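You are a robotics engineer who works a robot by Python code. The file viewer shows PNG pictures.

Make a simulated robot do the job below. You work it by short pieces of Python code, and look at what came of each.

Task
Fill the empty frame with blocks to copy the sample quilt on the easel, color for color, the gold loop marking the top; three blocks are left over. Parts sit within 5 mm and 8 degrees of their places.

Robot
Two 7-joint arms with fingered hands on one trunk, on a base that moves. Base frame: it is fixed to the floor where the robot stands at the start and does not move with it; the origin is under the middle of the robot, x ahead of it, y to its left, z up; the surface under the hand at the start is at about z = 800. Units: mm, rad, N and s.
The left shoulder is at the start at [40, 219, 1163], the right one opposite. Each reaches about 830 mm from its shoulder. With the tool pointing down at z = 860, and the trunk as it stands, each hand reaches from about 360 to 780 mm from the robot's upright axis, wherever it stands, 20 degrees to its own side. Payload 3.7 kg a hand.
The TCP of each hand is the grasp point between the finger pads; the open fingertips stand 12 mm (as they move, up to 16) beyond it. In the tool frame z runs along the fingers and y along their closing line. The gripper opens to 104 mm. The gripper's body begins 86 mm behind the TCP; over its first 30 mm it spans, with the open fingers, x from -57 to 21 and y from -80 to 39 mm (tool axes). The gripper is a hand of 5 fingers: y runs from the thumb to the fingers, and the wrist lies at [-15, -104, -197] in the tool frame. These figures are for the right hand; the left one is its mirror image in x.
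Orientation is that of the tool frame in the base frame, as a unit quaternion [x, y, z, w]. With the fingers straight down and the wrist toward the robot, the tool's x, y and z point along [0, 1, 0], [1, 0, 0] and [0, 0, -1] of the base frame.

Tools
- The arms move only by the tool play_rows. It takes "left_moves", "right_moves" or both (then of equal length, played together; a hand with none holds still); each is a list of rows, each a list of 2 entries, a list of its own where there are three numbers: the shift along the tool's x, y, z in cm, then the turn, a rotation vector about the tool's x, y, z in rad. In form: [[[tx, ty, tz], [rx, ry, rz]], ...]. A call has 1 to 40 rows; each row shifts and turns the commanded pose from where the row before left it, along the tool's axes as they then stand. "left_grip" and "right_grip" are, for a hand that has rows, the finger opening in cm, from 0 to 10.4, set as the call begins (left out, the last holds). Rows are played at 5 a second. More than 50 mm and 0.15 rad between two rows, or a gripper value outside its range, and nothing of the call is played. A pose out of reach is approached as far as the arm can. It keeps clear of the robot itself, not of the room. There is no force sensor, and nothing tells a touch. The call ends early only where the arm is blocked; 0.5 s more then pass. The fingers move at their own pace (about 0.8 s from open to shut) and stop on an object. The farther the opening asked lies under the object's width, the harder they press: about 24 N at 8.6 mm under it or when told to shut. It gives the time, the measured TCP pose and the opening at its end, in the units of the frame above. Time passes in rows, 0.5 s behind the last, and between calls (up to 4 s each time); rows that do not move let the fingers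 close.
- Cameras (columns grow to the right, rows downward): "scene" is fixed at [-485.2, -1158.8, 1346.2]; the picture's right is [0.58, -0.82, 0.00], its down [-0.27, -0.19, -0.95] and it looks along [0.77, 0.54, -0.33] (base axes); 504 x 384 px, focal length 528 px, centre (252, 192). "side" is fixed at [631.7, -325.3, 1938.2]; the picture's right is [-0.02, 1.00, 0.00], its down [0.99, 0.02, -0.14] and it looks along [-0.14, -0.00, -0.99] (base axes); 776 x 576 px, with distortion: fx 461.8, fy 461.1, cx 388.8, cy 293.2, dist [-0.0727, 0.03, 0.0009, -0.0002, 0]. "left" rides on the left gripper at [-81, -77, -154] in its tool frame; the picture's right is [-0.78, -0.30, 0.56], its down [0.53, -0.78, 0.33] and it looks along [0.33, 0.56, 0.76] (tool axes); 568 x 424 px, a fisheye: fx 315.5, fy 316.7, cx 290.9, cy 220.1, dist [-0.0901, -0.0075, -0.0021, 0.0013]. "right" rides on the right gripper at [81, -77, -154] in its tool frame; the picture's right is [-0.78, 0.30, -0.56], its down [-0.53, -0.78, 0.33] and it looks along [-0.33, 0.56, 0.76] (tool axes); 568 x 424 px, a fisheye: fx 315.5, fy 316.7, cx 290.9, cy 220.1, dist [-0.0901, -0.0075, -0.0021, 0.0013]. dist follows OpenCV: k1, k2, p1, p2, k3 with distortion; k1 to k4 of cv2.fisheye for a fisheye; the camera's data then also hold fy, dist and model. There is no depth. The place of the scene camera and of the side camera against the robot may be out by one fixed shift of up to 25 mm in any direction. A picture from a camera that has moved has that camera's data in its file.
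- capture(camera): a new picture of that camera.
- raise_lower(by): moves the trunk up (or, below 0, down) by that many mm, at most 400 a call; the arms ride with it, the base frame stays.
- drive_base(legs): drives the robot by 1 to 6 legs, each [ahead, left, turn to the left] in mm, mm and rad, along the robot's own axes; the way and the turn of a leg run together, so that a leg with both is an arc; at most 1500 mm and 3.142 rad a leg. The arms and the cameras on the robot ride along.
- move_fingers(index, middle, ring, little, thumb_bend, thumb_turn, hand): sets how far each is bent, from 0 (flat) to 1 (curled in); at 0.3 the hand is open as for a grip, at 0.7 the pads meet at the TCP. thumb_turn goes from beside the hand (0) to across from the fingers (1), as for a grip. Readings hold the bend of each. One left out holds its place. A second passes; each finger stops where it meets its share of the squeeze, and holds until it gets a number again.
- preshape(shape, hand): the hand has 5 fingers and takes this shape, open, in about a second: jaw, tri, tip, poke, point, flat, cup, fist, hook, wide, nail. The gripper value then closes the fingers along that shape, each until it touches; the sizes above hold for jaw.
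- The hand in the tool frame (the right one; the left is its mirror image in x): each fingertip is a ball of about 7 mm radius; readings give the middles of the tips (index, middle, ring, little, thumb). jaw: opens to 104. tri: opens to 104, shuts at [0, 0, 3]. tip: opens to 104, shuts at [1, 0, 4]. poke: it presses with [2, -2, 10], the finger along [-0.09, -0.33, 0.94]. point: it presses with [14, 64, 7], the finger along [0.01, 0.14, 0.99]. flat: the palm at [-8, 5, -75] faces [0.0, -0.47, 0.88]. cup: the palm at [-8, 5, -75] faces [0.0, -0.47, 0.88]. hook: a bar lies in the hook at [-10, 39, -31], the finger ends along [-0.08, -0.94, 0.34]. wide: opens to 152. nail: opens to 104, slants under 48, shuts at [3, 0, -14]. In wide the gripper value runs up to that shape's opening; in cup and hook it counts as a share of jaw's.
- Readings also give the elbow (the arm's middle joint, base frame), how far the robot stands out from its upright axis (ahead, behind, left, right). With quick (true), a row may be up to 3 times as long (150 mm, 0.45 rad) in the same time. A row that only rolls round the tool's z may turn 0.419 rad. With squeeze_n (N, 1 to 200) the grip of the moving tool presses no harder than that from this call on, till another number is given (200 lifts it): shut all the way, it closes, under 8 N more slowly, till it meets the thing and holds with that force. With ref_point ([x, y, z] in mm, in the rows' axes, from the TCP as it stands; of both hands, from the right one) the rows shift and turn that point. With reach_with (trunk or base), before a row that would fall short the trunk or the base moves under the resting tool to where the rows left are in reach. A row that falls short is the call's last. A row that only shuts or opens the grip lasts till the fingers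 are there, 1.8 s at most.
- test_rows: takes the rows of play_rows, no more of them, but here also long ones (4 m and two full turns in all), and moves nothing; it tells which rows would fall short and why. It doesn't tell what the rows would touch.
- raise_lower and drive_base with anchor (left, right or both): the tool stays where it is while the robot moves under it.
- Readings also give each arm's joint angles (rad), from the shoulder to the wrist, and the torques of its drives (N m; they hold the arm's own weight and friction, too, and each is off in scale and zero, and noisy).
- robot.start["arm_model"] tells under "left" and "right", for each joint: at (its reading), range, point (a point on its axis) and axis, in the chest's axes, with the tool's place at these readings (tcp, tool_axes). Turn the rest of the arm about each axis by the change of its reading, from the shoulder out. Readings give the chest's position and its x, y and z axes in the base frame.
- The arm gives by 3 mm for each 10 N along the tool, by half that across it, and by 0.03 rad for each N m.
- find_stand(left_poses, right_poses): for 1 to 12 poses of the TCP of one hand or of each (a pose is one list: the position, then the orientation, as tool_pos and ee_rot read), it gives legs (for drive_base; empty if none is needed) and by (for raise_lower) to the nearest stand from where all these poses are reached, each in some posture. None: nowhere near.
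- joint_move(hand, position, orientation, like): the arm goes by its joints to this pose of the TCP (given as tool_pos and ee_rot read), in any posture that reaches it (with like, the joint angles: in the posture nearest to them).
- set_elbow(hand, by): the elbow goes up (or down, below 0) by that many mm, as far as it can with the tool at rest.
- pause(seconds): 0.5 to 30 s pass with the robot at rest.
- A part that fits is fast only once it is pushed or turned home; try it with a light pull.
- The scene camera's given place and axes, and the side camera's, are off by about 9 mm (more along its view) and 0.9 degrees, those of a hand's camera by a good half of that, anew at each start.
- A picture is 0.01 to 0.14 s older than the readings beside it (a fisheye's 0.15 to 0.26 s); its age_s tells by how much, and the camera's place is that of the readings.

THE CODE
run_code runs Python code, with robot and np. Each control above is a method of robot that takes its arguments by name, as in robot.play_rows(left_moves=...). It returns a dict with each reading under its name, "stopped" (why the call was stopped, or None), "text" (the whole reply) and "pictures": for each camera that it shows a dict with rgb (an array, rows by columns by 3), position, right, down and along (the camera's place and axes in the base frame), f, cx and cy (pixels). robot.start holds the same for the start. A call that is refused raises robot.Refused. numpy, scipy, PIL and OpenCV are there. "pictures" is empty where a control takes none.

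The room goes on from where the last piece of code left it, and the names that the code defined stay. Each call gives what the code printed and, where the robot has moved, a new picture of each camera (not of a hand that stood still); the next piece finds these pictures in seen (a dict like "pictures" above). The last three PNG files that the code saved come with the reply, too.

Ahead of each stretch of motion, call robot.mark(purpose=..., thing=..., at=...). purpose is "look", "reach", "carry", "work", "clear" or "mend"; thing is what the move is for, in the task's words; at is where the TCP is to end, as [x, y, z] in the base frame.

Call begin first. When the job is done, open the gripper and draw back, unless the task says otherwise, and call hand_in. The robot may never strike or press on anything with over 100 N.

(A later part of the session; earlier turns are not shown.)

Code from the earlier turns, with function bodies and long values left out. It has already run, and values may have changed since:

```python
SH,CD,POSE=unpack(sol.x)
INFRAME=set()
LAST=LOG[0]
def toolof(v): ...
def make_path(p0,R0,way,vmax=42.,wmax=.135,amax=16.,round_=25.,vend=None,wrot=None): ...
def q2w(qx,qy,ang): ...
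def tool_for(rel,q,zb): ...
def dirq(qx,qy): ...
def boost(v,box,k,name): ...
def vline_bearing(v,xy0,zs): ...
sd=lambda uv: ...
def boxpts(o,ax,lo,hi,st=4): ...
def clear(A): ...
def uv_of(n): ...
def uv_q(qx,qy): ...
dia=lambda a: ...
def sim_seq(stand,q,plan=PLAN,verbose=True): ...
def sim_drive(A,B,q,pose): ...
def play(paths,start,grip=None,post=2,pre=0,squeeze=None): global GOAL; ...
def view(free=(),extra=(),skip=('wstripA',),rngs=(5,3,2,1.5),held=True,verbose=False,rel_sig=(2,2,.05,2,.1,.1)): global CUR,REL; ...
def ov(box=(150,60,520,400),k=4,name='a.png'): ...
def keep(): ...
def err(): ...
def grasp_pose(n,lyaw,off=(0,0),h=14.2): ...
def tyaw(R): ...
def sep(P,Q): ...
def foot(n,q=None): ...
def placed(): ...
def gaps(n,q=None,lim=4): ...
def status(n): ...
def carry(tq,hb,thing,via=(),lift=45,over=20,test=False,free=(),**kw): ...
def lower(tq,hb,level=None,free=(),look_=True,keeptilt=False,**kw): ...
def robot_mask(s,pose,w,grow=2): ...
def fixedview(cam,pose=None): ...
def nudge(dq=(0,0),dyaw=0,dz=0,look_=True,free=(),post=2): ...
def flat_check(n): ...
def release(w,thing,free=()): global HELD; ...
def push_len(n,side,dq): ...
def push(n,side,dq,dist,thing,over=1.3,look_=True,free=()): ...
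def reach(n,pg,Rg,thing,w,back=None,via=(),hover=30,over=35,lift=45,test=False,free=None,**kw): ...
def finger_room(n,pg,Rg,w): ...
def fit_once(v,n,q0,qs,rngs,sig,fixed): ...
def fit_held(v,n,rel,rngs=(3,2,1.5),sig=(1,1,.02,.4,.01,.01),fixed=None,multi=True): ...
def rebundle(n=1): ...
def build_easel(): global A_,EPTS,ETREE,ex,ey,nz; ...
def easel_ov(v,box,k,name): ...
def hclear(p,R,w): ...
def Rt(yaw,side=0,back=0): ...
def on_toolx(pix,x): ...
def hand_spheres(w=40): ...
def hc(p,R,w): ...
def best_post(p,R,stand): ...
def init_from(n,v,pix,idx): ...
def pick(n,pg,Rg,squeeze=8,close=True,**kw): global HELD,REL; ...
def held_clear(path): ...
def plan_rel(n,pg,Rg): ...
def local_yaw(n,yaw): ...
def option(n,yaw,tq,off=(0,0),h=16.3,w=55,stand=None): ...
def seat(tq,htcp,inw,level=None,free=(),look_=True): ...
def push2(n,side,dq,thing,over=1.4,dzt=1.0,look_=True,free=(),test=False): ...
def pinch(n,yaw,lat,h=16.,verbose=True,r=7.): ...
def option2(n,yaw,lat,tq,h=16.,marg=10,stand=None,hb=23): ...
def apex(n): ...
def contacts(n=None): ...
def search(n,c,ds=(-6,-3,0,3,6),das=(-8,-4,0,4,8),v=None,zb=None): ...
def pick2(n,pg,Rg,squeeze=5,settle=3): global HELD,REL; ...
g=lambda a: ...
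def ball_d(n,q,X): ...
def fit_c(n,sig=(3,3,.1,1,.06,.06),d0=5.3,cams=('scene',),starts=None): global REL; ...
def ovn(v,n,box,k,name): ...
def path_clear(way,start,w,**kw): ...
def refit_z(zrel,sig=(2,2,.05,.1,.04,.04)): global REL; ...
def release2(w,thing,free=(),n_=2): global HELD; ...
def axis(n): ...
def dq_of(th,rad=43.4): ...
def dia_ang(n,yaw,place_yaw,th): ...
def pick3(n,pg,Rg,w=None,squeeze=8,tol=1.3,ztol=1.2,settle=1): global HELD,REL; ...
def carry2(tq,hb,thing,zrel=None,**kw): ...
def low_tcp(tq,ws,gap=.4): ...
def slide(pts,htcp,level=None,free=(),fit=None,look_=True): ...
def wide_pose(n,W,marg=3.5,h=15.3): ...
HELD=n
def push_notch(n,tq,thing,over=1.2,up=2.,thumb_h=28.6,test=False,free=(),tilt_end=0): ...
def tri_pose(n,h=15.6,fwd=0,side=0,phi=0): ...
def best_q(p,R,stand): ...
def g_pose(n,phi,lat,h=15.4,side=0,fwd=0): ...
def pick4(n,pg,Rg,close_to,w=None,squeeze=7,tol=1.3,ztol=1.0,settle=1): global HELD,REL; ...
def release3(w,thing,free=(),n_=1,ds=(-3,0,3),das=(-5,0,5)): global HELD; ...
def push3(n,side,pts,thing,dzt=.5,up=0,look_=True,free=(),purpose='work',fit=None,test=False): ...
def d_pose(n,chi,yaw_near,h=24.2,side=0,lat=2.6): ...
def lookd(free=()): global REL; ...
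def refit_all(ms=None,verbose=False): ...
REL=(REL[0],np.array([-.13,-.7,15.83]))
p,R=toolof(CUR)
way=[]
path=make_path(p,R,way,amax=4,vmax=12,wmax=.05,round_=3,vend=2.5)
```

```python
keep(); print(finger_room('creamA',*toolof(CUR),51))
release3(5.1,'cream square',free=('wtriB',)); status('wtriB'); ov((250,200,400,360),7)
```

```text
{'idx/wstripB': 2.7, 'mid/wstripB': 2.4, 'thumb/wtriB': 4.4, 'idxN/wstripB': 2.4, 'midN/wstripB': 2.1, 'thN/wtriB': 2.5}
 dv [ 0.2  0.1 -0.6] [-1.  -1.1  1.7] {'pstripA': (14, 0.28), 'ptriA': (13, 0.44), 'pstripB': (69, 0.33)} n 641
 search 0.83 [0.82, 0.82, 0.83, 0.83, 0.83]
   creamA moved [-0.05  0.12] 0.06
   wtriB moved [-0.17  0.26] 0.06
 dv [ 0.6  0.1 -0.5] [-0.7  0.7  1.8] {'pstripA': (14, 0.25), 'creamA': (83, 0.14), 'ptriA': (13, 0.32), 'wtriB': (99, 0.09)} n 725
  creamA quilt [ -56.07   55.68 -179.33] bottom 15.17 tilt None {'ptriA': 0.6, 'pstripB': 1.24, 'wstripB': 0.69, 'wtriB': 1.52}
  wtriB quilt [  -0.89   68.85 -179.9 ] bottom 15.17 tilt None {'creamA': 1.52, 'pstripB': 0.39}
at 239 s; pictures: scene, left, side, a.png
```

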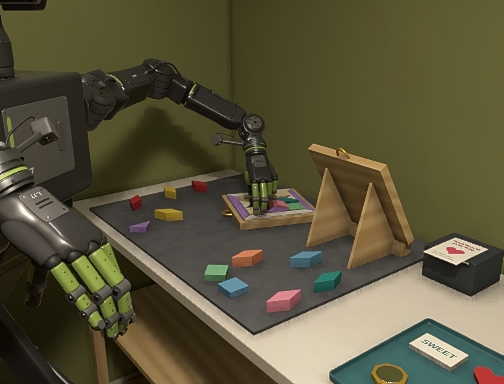

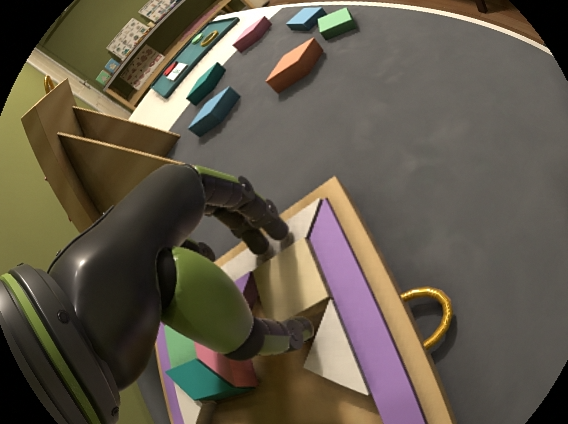

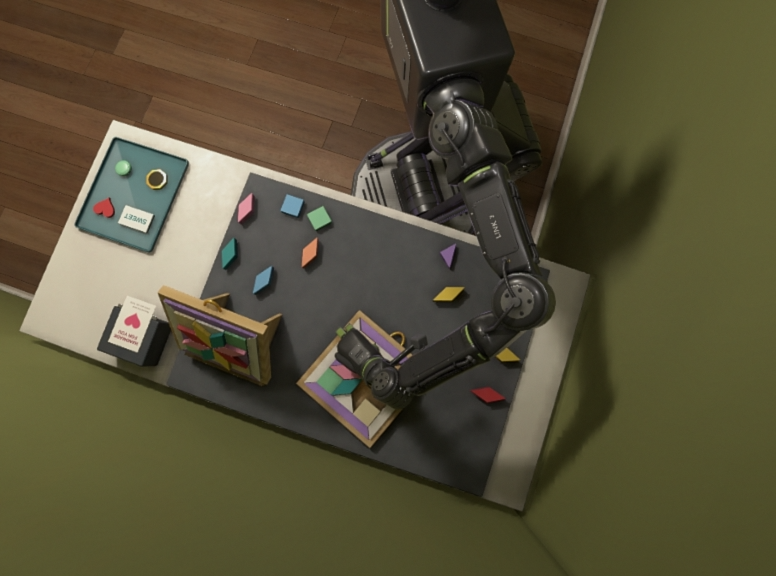

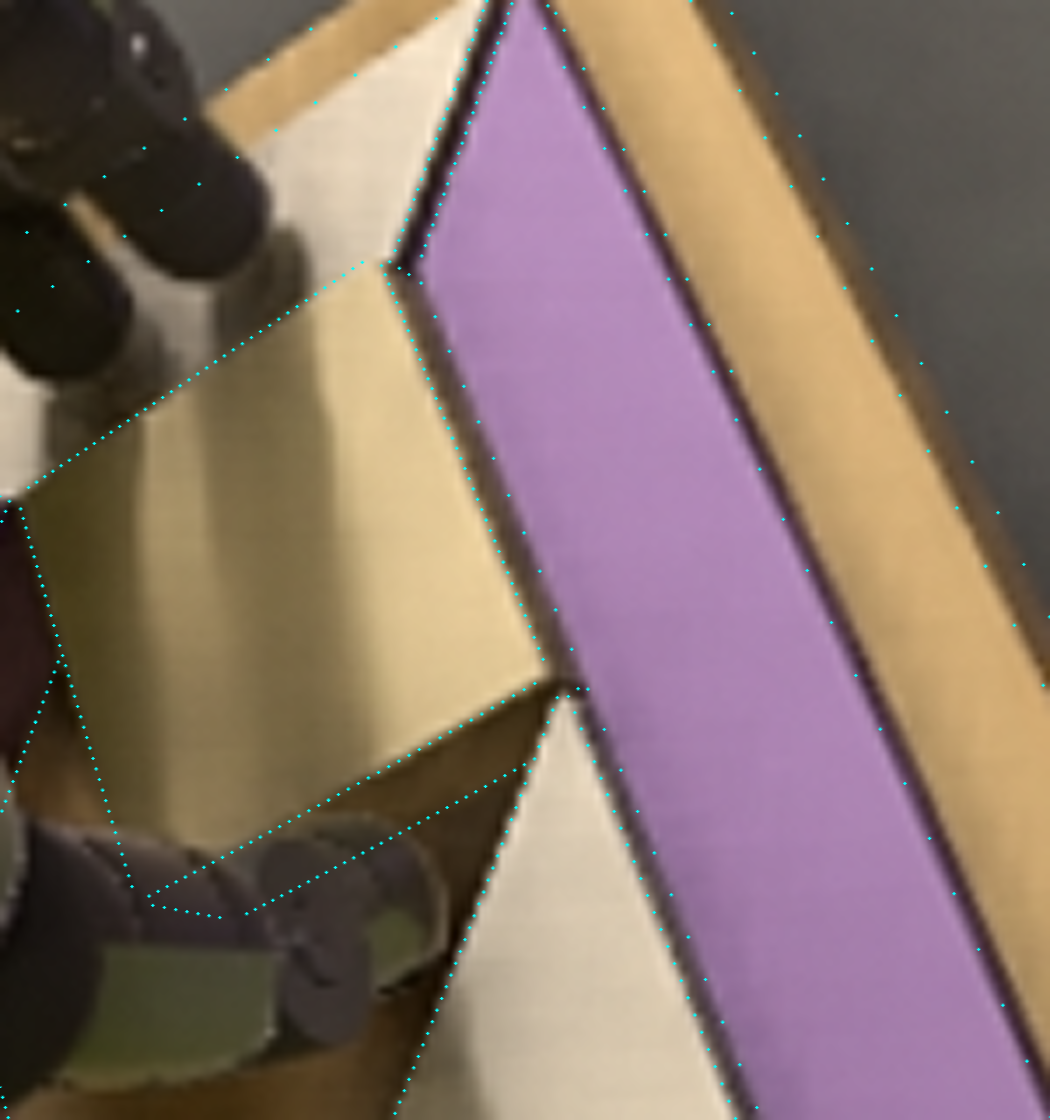

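```python
keep(); print(flat_check('creamA'))
n='greenB'; print(uv_of(n) if callable(uv_of) else None, axis(n))
for yaw in (-133,-43):
    y=axis(n)+90*round((yaw-axis(n))/90)
    for py in (-111.7,-21.7):
        ang=(axis(n)+py-y-68.3)
        print(y,py,ang); 
        pg,Rg,pd,Rd,w=option2(n,y,0,(56,56,round(ang/90)*90),h=15.6,hb=23.5)
        INFRAME.add(n); print('    room',finger_room(n,pd,Rd,39),finger_room(n,pd,Rd,50)); INFRAME.discard(n)
```

```text
held moved xyz [0.21 0.05 0.07] yaw,tilt deg [ 0.04  0.16 -0.74] score [0.85, 0.85, 0.85, 0.85, 0.85, 0.85, 0.84] n 83 med 0.1 [] sd z,yaw 0.66 0.18
  creamA quilt [ -55.9    55.54 -179.29] bottom 15.25 tilt [0.48 0.58] {'ptriA': 0.62, 'pstripB': 1.36, 'wstripB': 0.85, 'wtriB': 1.47}
(np.float64(0.07339138877785523), np.float64(0.7529036508465204))
[ 438.194 -381.916] -132.61491883253075
-132.61491883253075 -111.7 -180.0
   greenB yaw -132.6 lat 0 w 45.0 [('idx', 'y29.5 e3 ends 14/31 ang -0'), ('mid', 'y29.5 e3 ends 31/14 ang -0'), ('th', 'y-29.5 e1 ends 23/23 ang 0')]
    pick (0.4, 2.11) easel 152(0) far 397(0) mat 19(15) {} | place -111.7 (0.48, 1.2) easel 224(12) far 125(0) mat 42(15) easel 217(12) far 125(0) mat 92(15)
    room {'idx/wtriB': 3.3, 'thumb/wstripA': 1.9, 'idxN/wtriB': 1.4, 'thN/wstripA': 0.9} {'idx/wtriB': -0.1, 'thumb/wstripA': 1.9, 'idxN/wtriB': -2.0, 'thN/wstripA': 0.9}
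-132.61491883253075 -21.7 -89.99999999999999
   greenB yaw -132.6 lat 0 w 45.0 [('idx', 'y29.5 e3 ends 14/31 ang -0'), ('mid', 'y29.5 e3 ends 31/14 ang -0'), ('th', 'y-29.5 e1 ends 23/23 ang 0')]
    pick (0.4, 2.11) easel 152(0) far 397(0) mat 19(15) {} | place -21.7 (0.59, 1.92) easel 225(18) far 171(12) mat 42(15) easel 225(18) far 171(12) mat 92(15)
    room {'thumb/pstripB': 1.9, 'thN/pstripB': 0.9} {'thumb/pstripB': 1.9, 'thN/pstripB': 0.9}
-42.61491883253075 -111.7 -270.0
   greenB yaw -42.6 lat 0 w 45.0 [('idx', 'y29.5 e0 ends 14/31 ang 0'), ('mid', 'y29.5 e0 ends 31/14 ang 0'), ('th', 'y-29.5 e2 ends 23/23 ang 0')]
    pick (0.08, 2.44) easel 207(14) far 480(12) mat 19(15) {} | place -111.7 (0.48, 1.2) easel 224(12) far 125(0) mat 42(15) easel 217(12) far 125(0) mat 92(15)
    room {'idx/wtriB': 3.3, 'thumb/wstripA': 1.9, 'idxN/wtriB': 1.4, 'thN/wstripA': 0.9} {'idx/wtriB': -0.1, 'thumb/wstripA': 1.9, 'idxN/wtriB': -2.0, 'thN/wstripA': 0.9}
-42.61491883253075 -21.7 -180.0
   greenB yaw -42.6 lat 0 w 45.0 [('idx', 'y29.5 e0 ends 14/31 ang 0'), ('mid', 'y29.5 e0 ends 31/14 ang 0'), ('th', 'y-29.5 e2 ends 23/23 ang 0')]
    pick (0.08, 2.44) easel 207(14) far 480(12) mat 19(15) {} | place -21.7 (0.59, 1.92) easel 225(18) far 171(12) mat 42(15) easel 225(18) far 171(12) mat 92(15)
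    room {'thumb/pstripB': 1.9, 'thN/pstripB': 0.9} {'thumb/pstripB': 1.9, 'thN/pstripB': 0.9}
at 239 s; pictures: none, as the robot has not moved
```

```python
y=axis(n)
for lat in (-5,4,5,6):
    pg,Rg,pd,Rd,w=option2(n,y,lat,(56,56.2,180),h=15.6,hb=23.7)
    INFRAME.add(n); print('    room',finger_room(n,pd,Rd,39),finger_room(n,pd,Rd,50)); INFRAME.discard(n)
pg,Rg,w=pinch(n,y,5,h=15.6)
reach(n,pg,Rg,'green square',5.7,test=True)
p,R=toolof(CUR); print(path_clear([(p+[0,0,45],R),(pg+[0,0,65],Rg),(pg+[0,0,30],Rg)],(p,R),55,round_=30))
print(finger_room(n,pg,Rg,57))
```

```text
greenB yaw -132.6 lat -5 w 45.0 [('idx', 'y29.5 e3 ends 9/36 ang -0'), ('mid', 'y29.5 e3 ends 26/19 ang -0'), ('th', 'y-29.5 e1 ends 28/18 ang 0')]
    pick (0.38, 2.13) easel 156(0) far 401(0) mat 19(15) {} | place -111.7 (0.46, 1.22) easel 227(12) far 130(0) mat 42(15) easel 220(12) far 130(0) mat 92(15)
    room {'idx/pstripB': 5.7, 'idx/wtriB': 0.2, 'thumb/wstripA': 2.1, 'idxN/pstripB': 6.0, 'idxN/wtriB': -1.7, 'thN/wstripA': 1.1} {'idx/pstripB': 5.7, 'idx/wtriB': -2.3, 'thumb/wstripA': 2.1, 'idxN/pstripB': 6.0, 'idxN/wtriB': -3.3, 'midN/wtriB': 5.5, 'thN/wstripA': 1.1}
   greenB yaw -132.6 lat 4 w 45.0 [('idx', 'y29.5 e3 ends 18/27 ang -0'), ('mid', 'y29.5 e3 ends 35/10 ang -0'), ('th', 'y-29.5 e1 ends 19/27 ang 0')]
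    pick (0.42, 2.1) easel 149(0) far 394(0) mat 19(15) {} | place -111.7 (0.48, 1.18) easel 222(12) far 121(0) mat 42(15) easel 215(12) far 121(0) mat 92(15)
    room {'idx/wtriB': 5.9, 'thumb/wstripA': 2.1, 'idxN/wtriB': 4.0, 'thN/wstripA': 1.1} {'idx/wtriB': 2.3, 'thumb/wstripA': 2.1, 'idxN/wtriB': 0.4, 'thN/wstripA': 1.1}
   greenB yaw -132.6 lat 5 w 45.0 [('idx', 'y29.5 e3 ends 19/26 ang -0'), ('mid', 'y29.5 e3 ends 36/9 ang -0'), ('th', 'y-29.5 e1 ends 18/28 ang 0')]
    pick (0.42, 2.09) easel 148(0) far 393(0) mat 19(15) {} | place -111.7 (0.48, 1.17) easel 221(12) far 120(0) mat 42(15) easel 214(12) far 120(0) mat 92(15)
    room {'thumb/wstripA': 2.1, 'idxN/wtriB': 4.7, 'thN/wstripA': 1.1} {'idx/wtriB': 2.9, 'thumb/wstripA': 2.1, 'idxN/wtriB': 1.0, 'thN/wstripA': 1.1}
   greenB yaw -132.6 lat 6 w 45.0 [('idx', 'y29.5 e3 ends 20/25 ang -0'), ('mid', 'y29.5 e3 ends 37/8 ang -0'), ('th', 'y-29.5 e1 ends 17/29 ang 0')]
    pick (0.42, 2.09) easel 147(0) far 393(0) mat 19(15) {} | place -111.7 (0.48, 1.17) easel 220(12) far 119(0) mat 42(15) easel 214(12) far 119(0) mat 92(15)
    room {'thumb/wstripA': 2.1, 'idxN/wtriB': 5.4, 'thN/wstripA': 1.1} {'idx/wtriB': 3.6, 'thumb/wstripA': 2.1, 'idxN/wtriB': 1.7, 'thN/wstripA': 1.1}
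   greenB yaw -132.6 lat 5 w 45.0 [('idx', 'y29.5 e3 ends 19/26 ang -0'), ('mid', 'y29.5 e3 ends 36/9 ang -0'), ('th', 'y-29.5 e1 ends 18/28 ang 0')]
 to [ 442. -385.  825.] -132.6
14 rows every row is in reach (np.True_, 0.34, {'far': 157, 'left': 166, 'easel': 106, 'table': 175}, array([ 0.81,  1.19, -1.1 ,  2.12,  1.56, -0.94, -0.58]))
(106, 158, 12)
{}
at 239 s; pictures: scene, side
```

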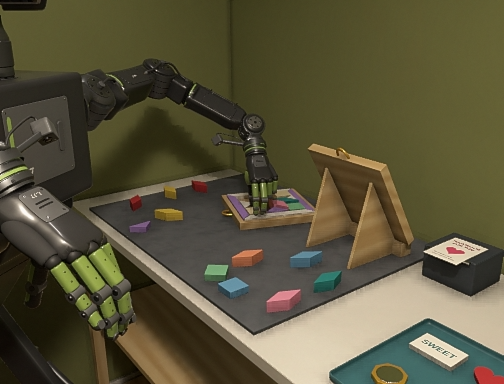

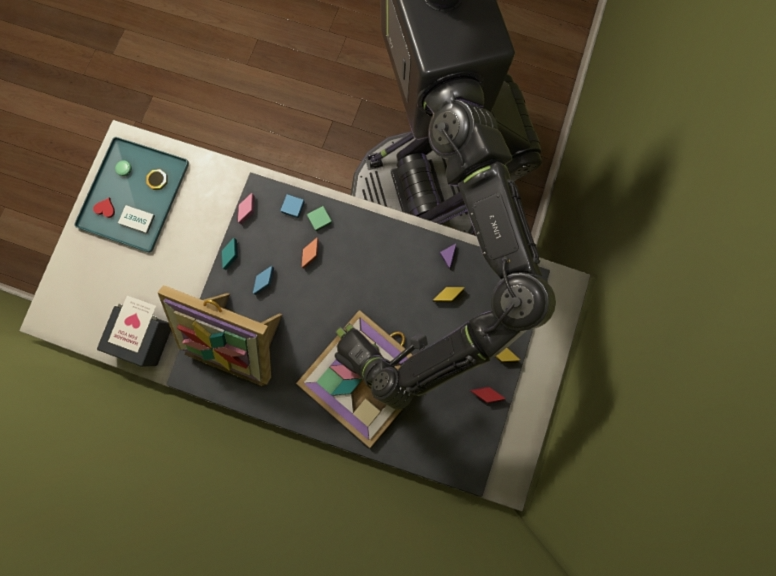

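```python
reach(n,pg,Rg,'green square',None); ov((200,150,420,380),5)
```

```text
to [ 442. -385.  825.] -132.6
t 243.2 stopped None | tcp [ 306.7 -498.9  853.6] uvz [ 442.5 -383.6  853.6] yaw -132.86 tilt [-0.12 -0.2 ] w 51.9
  q [ 0.82  1.2  -1.11  2.13  1.56 -0.93 -0.58] elbow [ 592.  -32. 1082.] base [  90. -202.] -56.0 chest z 1162.8 {'far': 316, 'left': 283, 'easel': 146, 'table': 175}
  tips [[-8.1, 32.6, 4.2], [9.1, 32.5, 3.8], [25.6, -7.4, -54.7], [36.0, -8.1, -62.6], [-0.8, -34.3, 2.8]] [0.5, 0.5, 0.95, 0.96, 0.51, 1.0]
   greenB moved [ 0.09 -0.01] 0.39
 dv [-0.8 -1.5  0.2] [1.6 1.6 0. ] {'greenB': (119, 0.08)} n 273
 track err [-1.33 -0.14 -1.18] [ 2.6 -0.9 -5.1] tq [2.5, 0.36, 0.71]
at 243 s; pictures: scene, left, side, a.png
```

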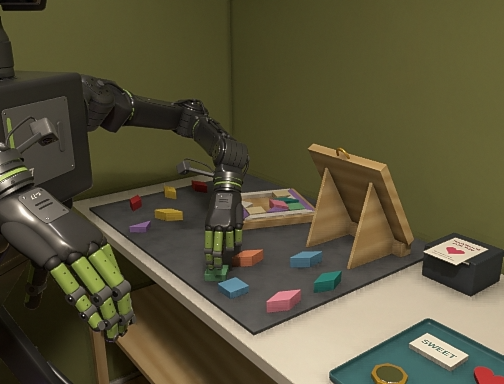

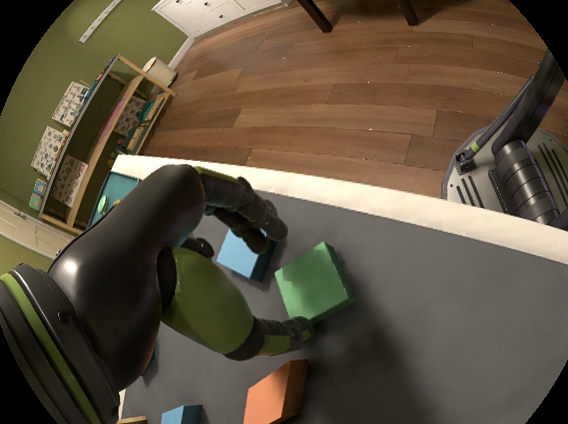

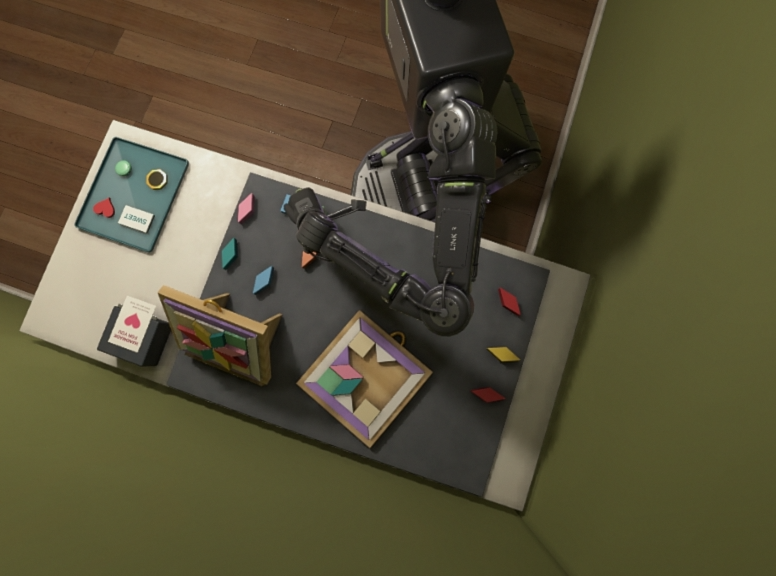

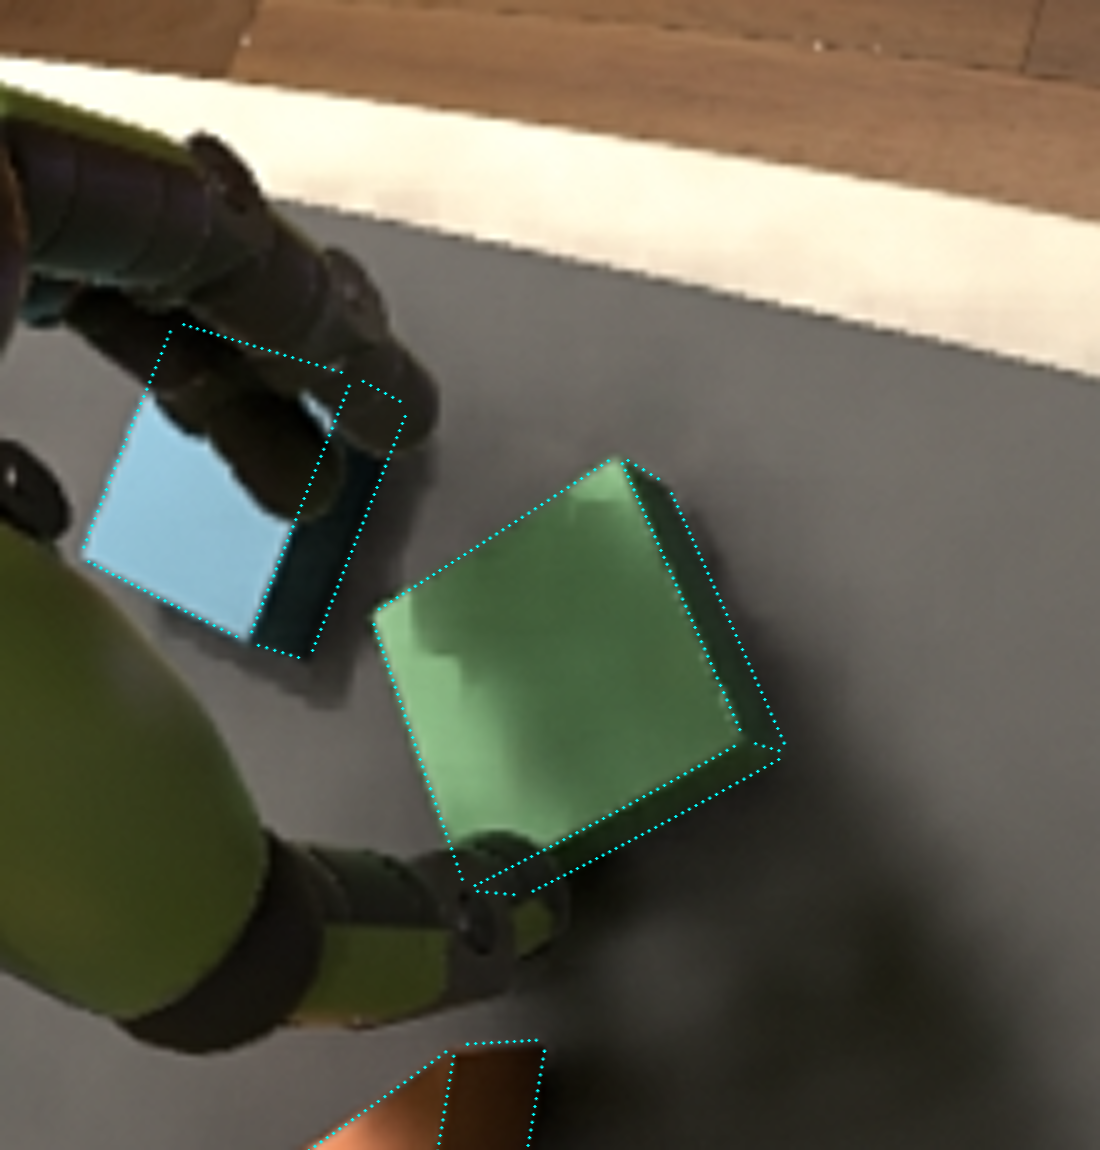

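```python
keep(); pg,Rg,w=pinch(n,axis(n),5,h=15.5); print(finger_room(n,pg,Rg,57))
pick4(n,pg,Rg,3.2,w=5.7,squeeze=8); ov((220,190,400,370),6)
```

```text
greenB yaw -132.2 lat 5 w 45.0 [('idx', 'y29.5 e3 ends 19/26 ang 0'), ('mid', 'y29.5 e3 ends 36/9 ang 0'), ('th', 'y-29.5 e1 ends 18/28 ang -0')]
{}
   greenB moved [-0.17  0.08] -0.1
 dv [0.1 0.4 0.3] [ 0.8  1.1 -0.5] {'greenB': (119, 0.1)} n 249
 track err [ 1.12  1.01 -0.09] [ 6.1 -0.4 -3.1] tq [3.44, 0.38, 0.6]
 off in tool axes [-0.31 -1.48  0.09]
 dv [ 0.7 -0.1  0.6] [ 3.   3.  -1.1] {} n 140
 search 0.62 [0.62, 0.62, 0.62, 0.62, 0.62]
   greenB moved [-0.16  0.1 ] -0.1
 dv [ 0.4 -0.2 -0.1] [ 2.   1.4 -0.7] {'greenB': (97, 0.07)} n 239
 track err [1.01 1.46 0.29] [ 5.9 -1.8 -2.3] tq [2.74, 0.5, 0.62]
 width 41.6 tips [[-8.1, 27.0, 4.4], [8.1, 28.5, 3.0], [0.0, -27.8, 3.0]] [0.54, 0.54, 0.98, 0.99, 0.54, 1.0] rel [-4.16  0.7  15.8 ]
   ['idx e3 d3.8 ends 19/26 below top 4.1', 'mid e3 d5.3 ends 35/10 below top 2.8', 'th e1 d5.9 ends 18/27 below top 2.5']
at 246 s; pictures: scene, left, side, a.png
```

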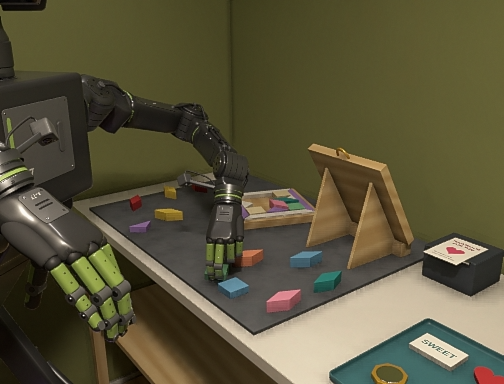

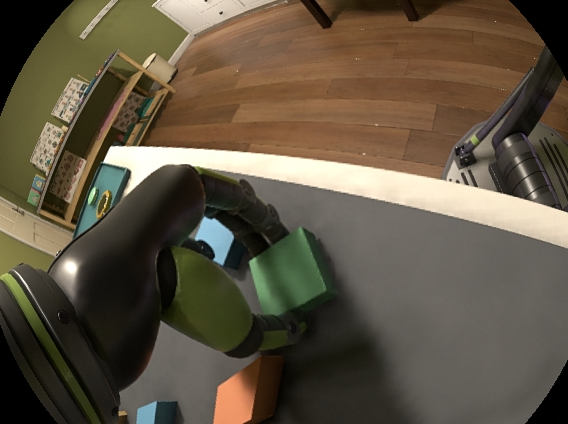

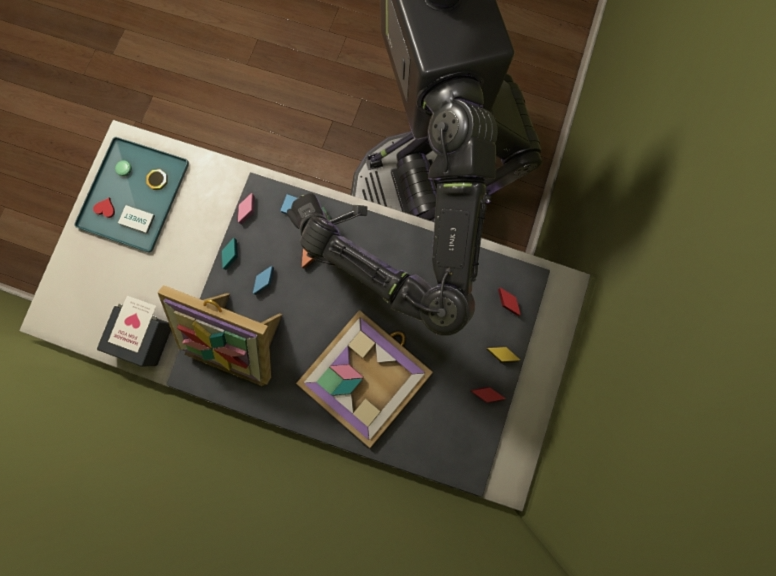

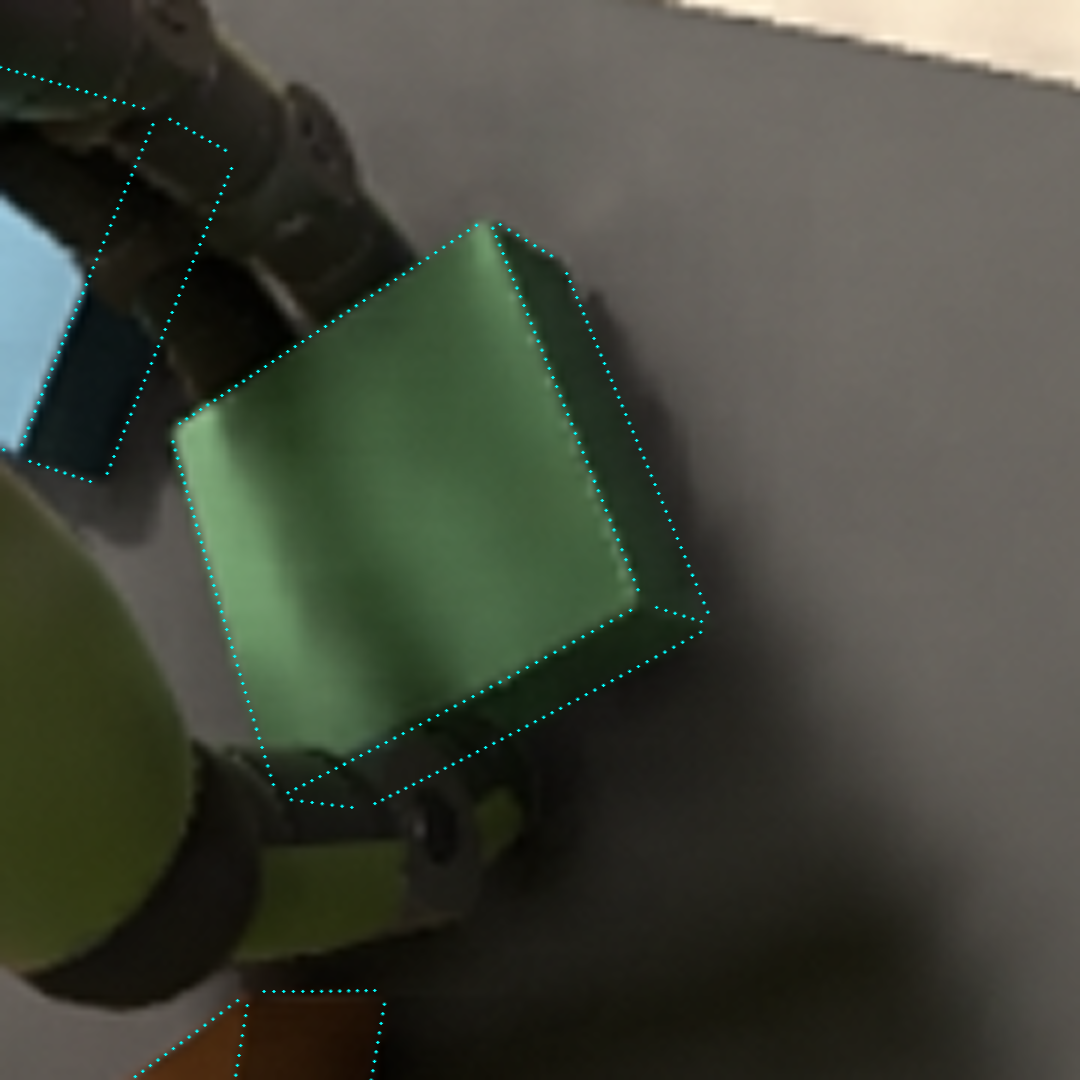

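```python
keep(); REL=(REL[0],np.array([REL[1][0],-0.6,REL[1][2]]))
carry2(q2w(54,53,180),36,'green square',test=True)
carry2(q2w(54,53,180),36,'green square'); ov((220,190,420,380),6)
```

```text
to [745. -81. 861.] -111.6 clear (121, 119, 14)
18 rows every row is in reach (np.True_, 0.23, {'far': 118, 'left': 156, 'easel': 120, 'table': 156}, array([ 0.74,  1.73, -1.34,  1.18,  2.63, -1.2 , -1.89]))
 to [745. -81. 861.] -111.6 clear (121, 119, 14)
t 250.6 stopped None | tcp [ 686.3 -299.7  859.8] uvz [744.7 -79.5 859.8] yaw -111.14 tilt [ 0.07 -0.15] w 41.4
  q [ 0.75  1.74 -1.36  1.18  2.65 -1.2  -1.9 ] elbow [ 543.   82. 1191.] base [  90. -202.] -56.0 chest z 1163.3 {'far': 121, 'left': 166, 'easel': 222, 'table': 207}
  tips [[-8.9, 27.3, 4.1], [8.7, 27.0, 4.0], [24.8, -3.6, -66.3], [36.0, -6.1, -70.0], [-0.2, -28.8, 2.8]] [0.55, 0.55, 1.0, 1.0, 0.53, 1.0]
 dv [ 1.   0.9 -1.3] [-1.5  0.7 -0. ] {'ptriA': (13, 0.25), 'wstripA': (29, 0.29), 'pstripB': (53, 0.28), 'pinkB': (3, 0.48), 'wtriB': (38, 0.24)} n 631
 held moved xyz [-0.02 -0.48  0.1 ] yaw,tilt deg [-0.24  1.03 -0.54] score [0.75, 0.75, 0.75, 0.75, 0.76, 0.76, 0.75] n 101 med 0.09 [] sd z,yaw 0.22 0.2
 track err [-0.04  2.67 -1.31] [-5.7 -2.6  6.2] tq [-1.29, 0.72, -0.17]
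  greenB quilt [  55.59   54.35 -179.88] bottom 34.76 tilt [0.08 0.98] {'wstripA': 1.37, 'pstripB': 3.19, 'wtriB': 3.46}
   ['idx e3 d5.0 ends 18/27 below top 3.8', 'mid e3 d4.6 ends 35/10 below top 3.7', 'th e1 d6.0 ends 19/26 below top 2.4']
at 251 s; pictures: scene, left, side, a.png
```

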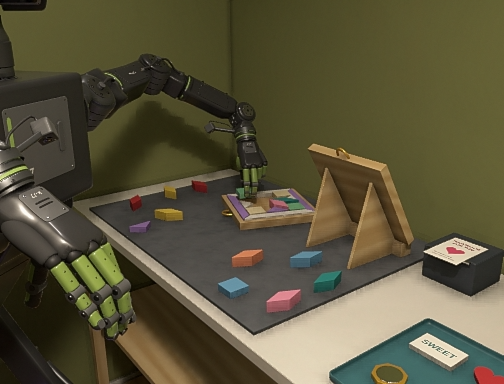

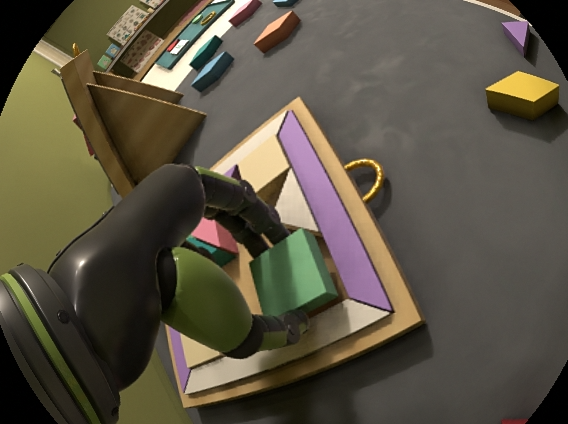

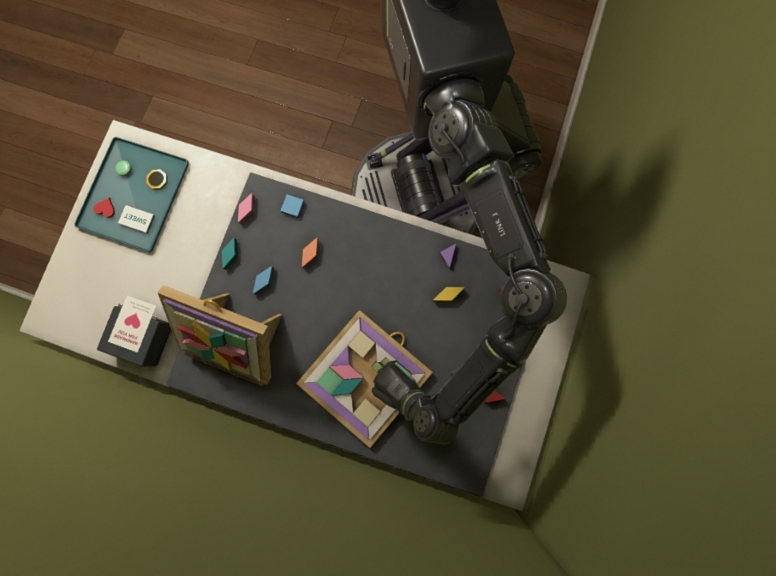

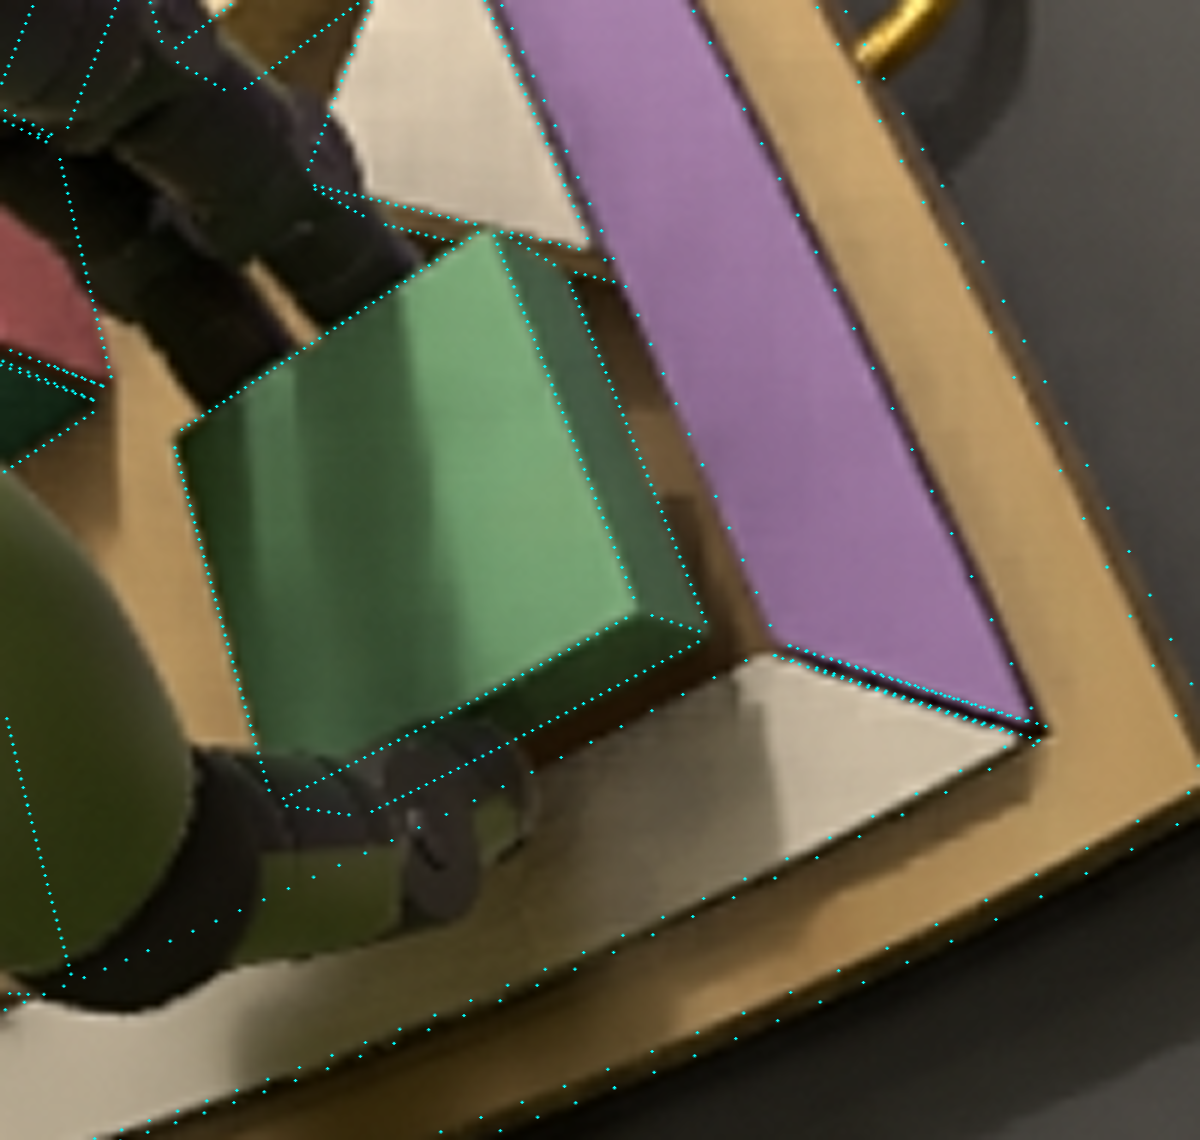

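```python
keep(); low_tcp((56.1,56.6,180),(41,50)); print(gaps(n,q2w(56.1,56.6,180)))
p,R=toolof(CUR); way=[]
for q,h in [((54.9,54.8,180),43.5),((55.2,55.4,180),40.3),((56.1,56.6,180),39.7)]:
    pd,Rd=tool_for(REL,q2w(*q),SH['z0']); pd[2]=SH['z0']+h; way.append((pd,Rd)); print(gaps(n,q2w(*q)),finger_room(n,pd,Rd,41))
path=make_path(p,R,way,amax=3,vmax=6,wmax=.05,round_=1,vend=1); print(len(path))
play(path,(p,R),post=2)
view(rngs=(4,3,2,1.5),rel_sig=(1.5,1.5,.05,.2,.06,.06)); err(); status(HELD); print('  tcp height',round(toolof(CUR)[0][2]-SH['z0'],1)); ov((240,200,400,360),7)
```

```text
lowest tcp 39.8 drop 8.9 {'idxN/wtriB50': 0.3}
{'wstripA': 0.92, 'pstripB': 0.9, 'wtriB': 2.86}
{'wstripA': 2.11, 'pstripB': 2.69, 'wtriB': 2.65} {'thumb/wstripA': 5.9, 'idxN/wtriB': 5.5, 'thN/wstripA': 4.8}
{'wstripA': 1.81, 'pstripB': 2.09, 'wtriB': 2.46} {'idx/wtriB': 5.4, 'thumb/wstripA': 2.7, 'idxN/wtriB': 3.5, 'thN/wstripA': 1.6}
{'wstripA': 0.92, 'pstripB': 0.9, 'wtriB': 2.86} {'idx/wtriB': 5.0, 'thumb/wstripA': 2.1, 'idxN/wtriB': 3.1, 'thN/wstripA': 1.0}
6
 dv [-0.2  0.6 -0.1] [-1.5  1.3 -0.7] {'wstripA': (28, 0.24), 'pstripB': (59, 0.3), 'tealB': (3, 0.22), 'wtriB': (33, 0.21)} n 582
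 held moved xyz [-0.1  -0.05  0.03] yaw,tilt deg [-0.03 -0.16  0.27] score [0.75, 0.75, 0.75, 0.75, 0.75, 0.75, 0.75] n 64 med 0.09 [] sd z,yaw 0.19 0.21
 track err [-0.46 -1.24 -0.14] [2.6 3.3 2.2] tq [-0.76, 0.78, -0.29]
  greenB quilt [  54.73   56.28 -179.9 ] bottom 23.9 tilt [-0.34 -0.29] {'wstripA': 2.24, 'pstripB': 1.25, 'wtriB': 1.59}
  tcp height 39.6
at 252 s; pictures: scene, left, side, a.png
```

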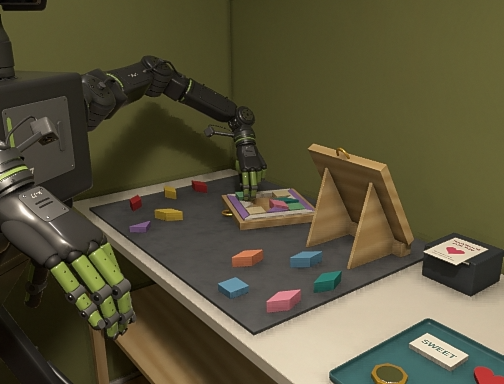

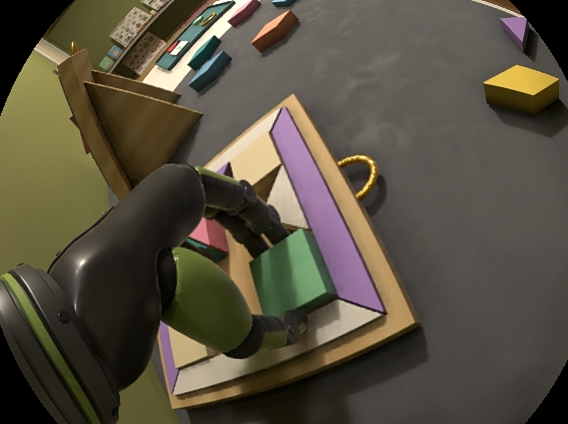

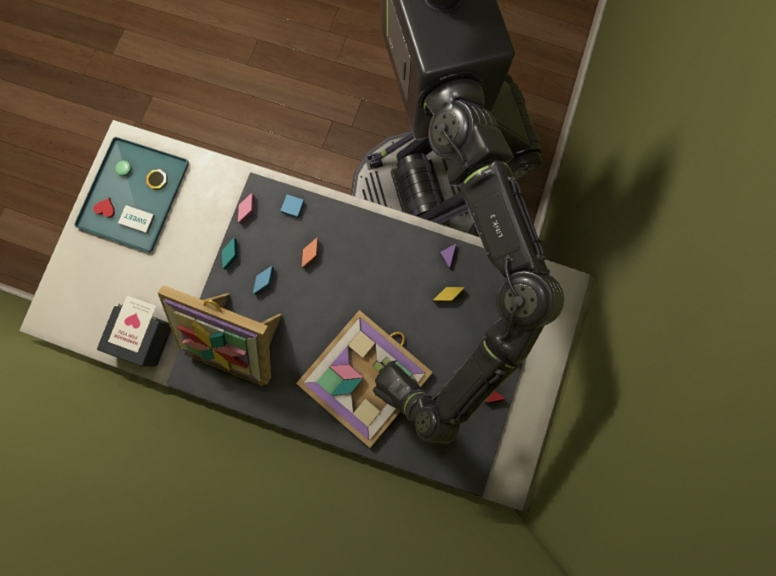

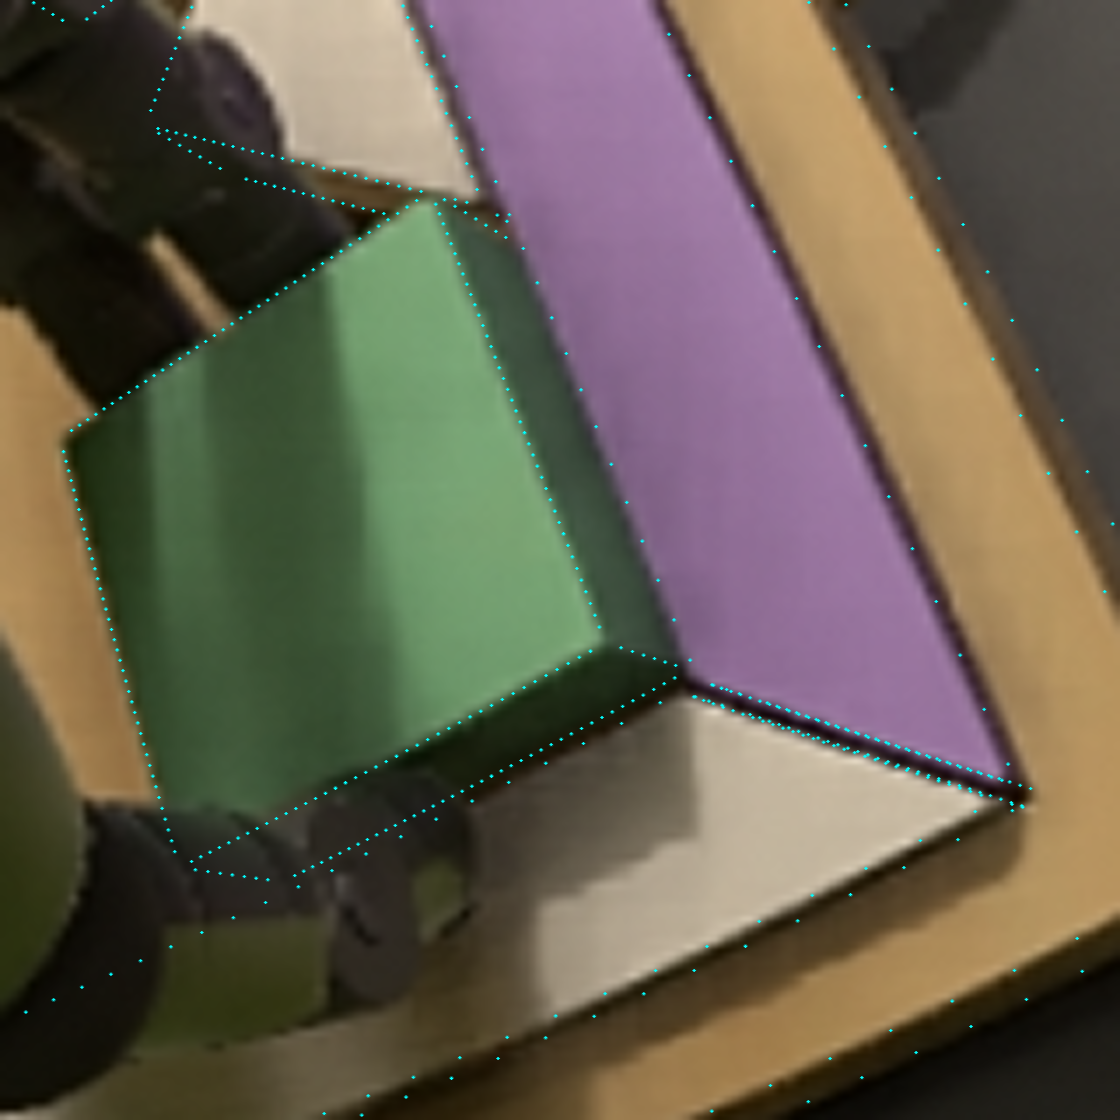

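```python
keep(); nudge((1.5,.4),look_=False); view(rngs=(4,3,2,1.5),rel_sig=(1.5,1.5,.05,.2,.06,.06)); err(); status(HELD); print('  tcp height',round(toolof(CUR)[0][2]-SH['z0'],1),finger_room(n,*toolof(CUR),50))
```

```text
dv [ 0.1  0.6 -0.1] [-0.9  1.5  0.6] {'wstripA': (28, 0.24), 'pstripB': (60, 0.26), 'tealB': (2, 0.23), 'wtriB': (34, 0.21)} n 584
 held moved xyz [ 0.23 -0.05  0.06] yaw,tilt deg [ 0.18 -0.21 -0.54] score [0.81, 0.81, 0.83, 0.81, 0.78, 0.8, 0.82] n 73 med 0.1 [] sd z,yaw 0.19 0.18
 track err [-0.82 -0.39 -0.24] [-0.3 -0.4  0.4] tq [-0.95, 0.47, -0.6]
  greenB quilt [  55.52   56.85 -179.7 ] bottom 23.72 tilt [ 0.23 -0.12] {'wstripA': 1.38, 'pstripB': 0.74, 'wtriB': 2.15}
  tcp height 39.3 {'idx/wtriB': 1.6, 'thumb/wstripA': 1.6, 'idxN/wtriB': -0.4, 'thN/wstripA': 0.6}
at 253 s; pictures: scene, side
```

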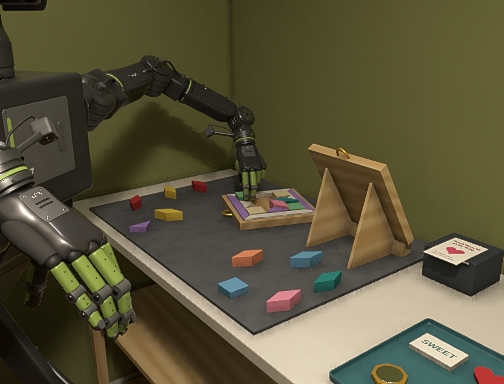

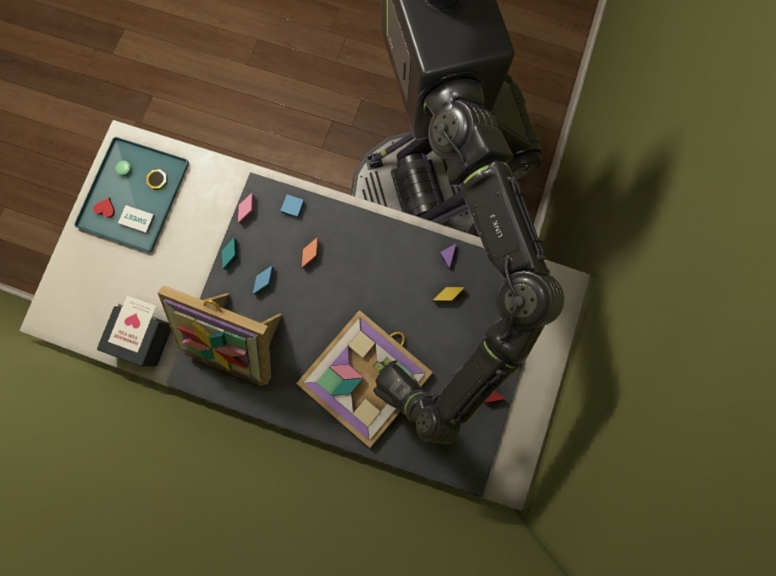

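```python
keep(); release3(4.9,'green square',free=('wtriB',)); status('wtriB'); ov((240,200,400,360),7)
```

```text
dv [ 0.4 -0.3  0.2] [0.5 0.6 0.8] {'pstripA': (9, 0.24), 'wstripA': (26, 0.25), 'pstripB': (60, 0.23), 'tealB': (2, 0.25)} n 579
 search 0.58 [0.55, 0.56, 0.56, 0.57, 0.58]
   greenB moved [-0.02  0.02] 0.06
   wtriB moved [-0.11 -0.19] 0.32
 dv [ 0.4 -0.3  0.2] [0.5 0.7 0.8] {'pstripA': (9, 0.24), 'greenB': (54, 0.12), 'wstripA': (26, 0.22), 'pstripB': (62, 0.21), 'tealB': (2, 0.25), 'wtriB': (40, 0.13)} n 633
  greenB quilt [  52.92   53.8  -179.85] bottom 15.17 tilt None {'pstripB': 3.74, 'wtriB': 2.24}
  wtriB quilt [  -1.11   68.82 -179.57] bottom 15.17 tilt None {'greenB': 2.24, 'creamA': 1.17, 'pstripB': 0.43}
at 254 s; pictures: scene, left, side, a.png
```

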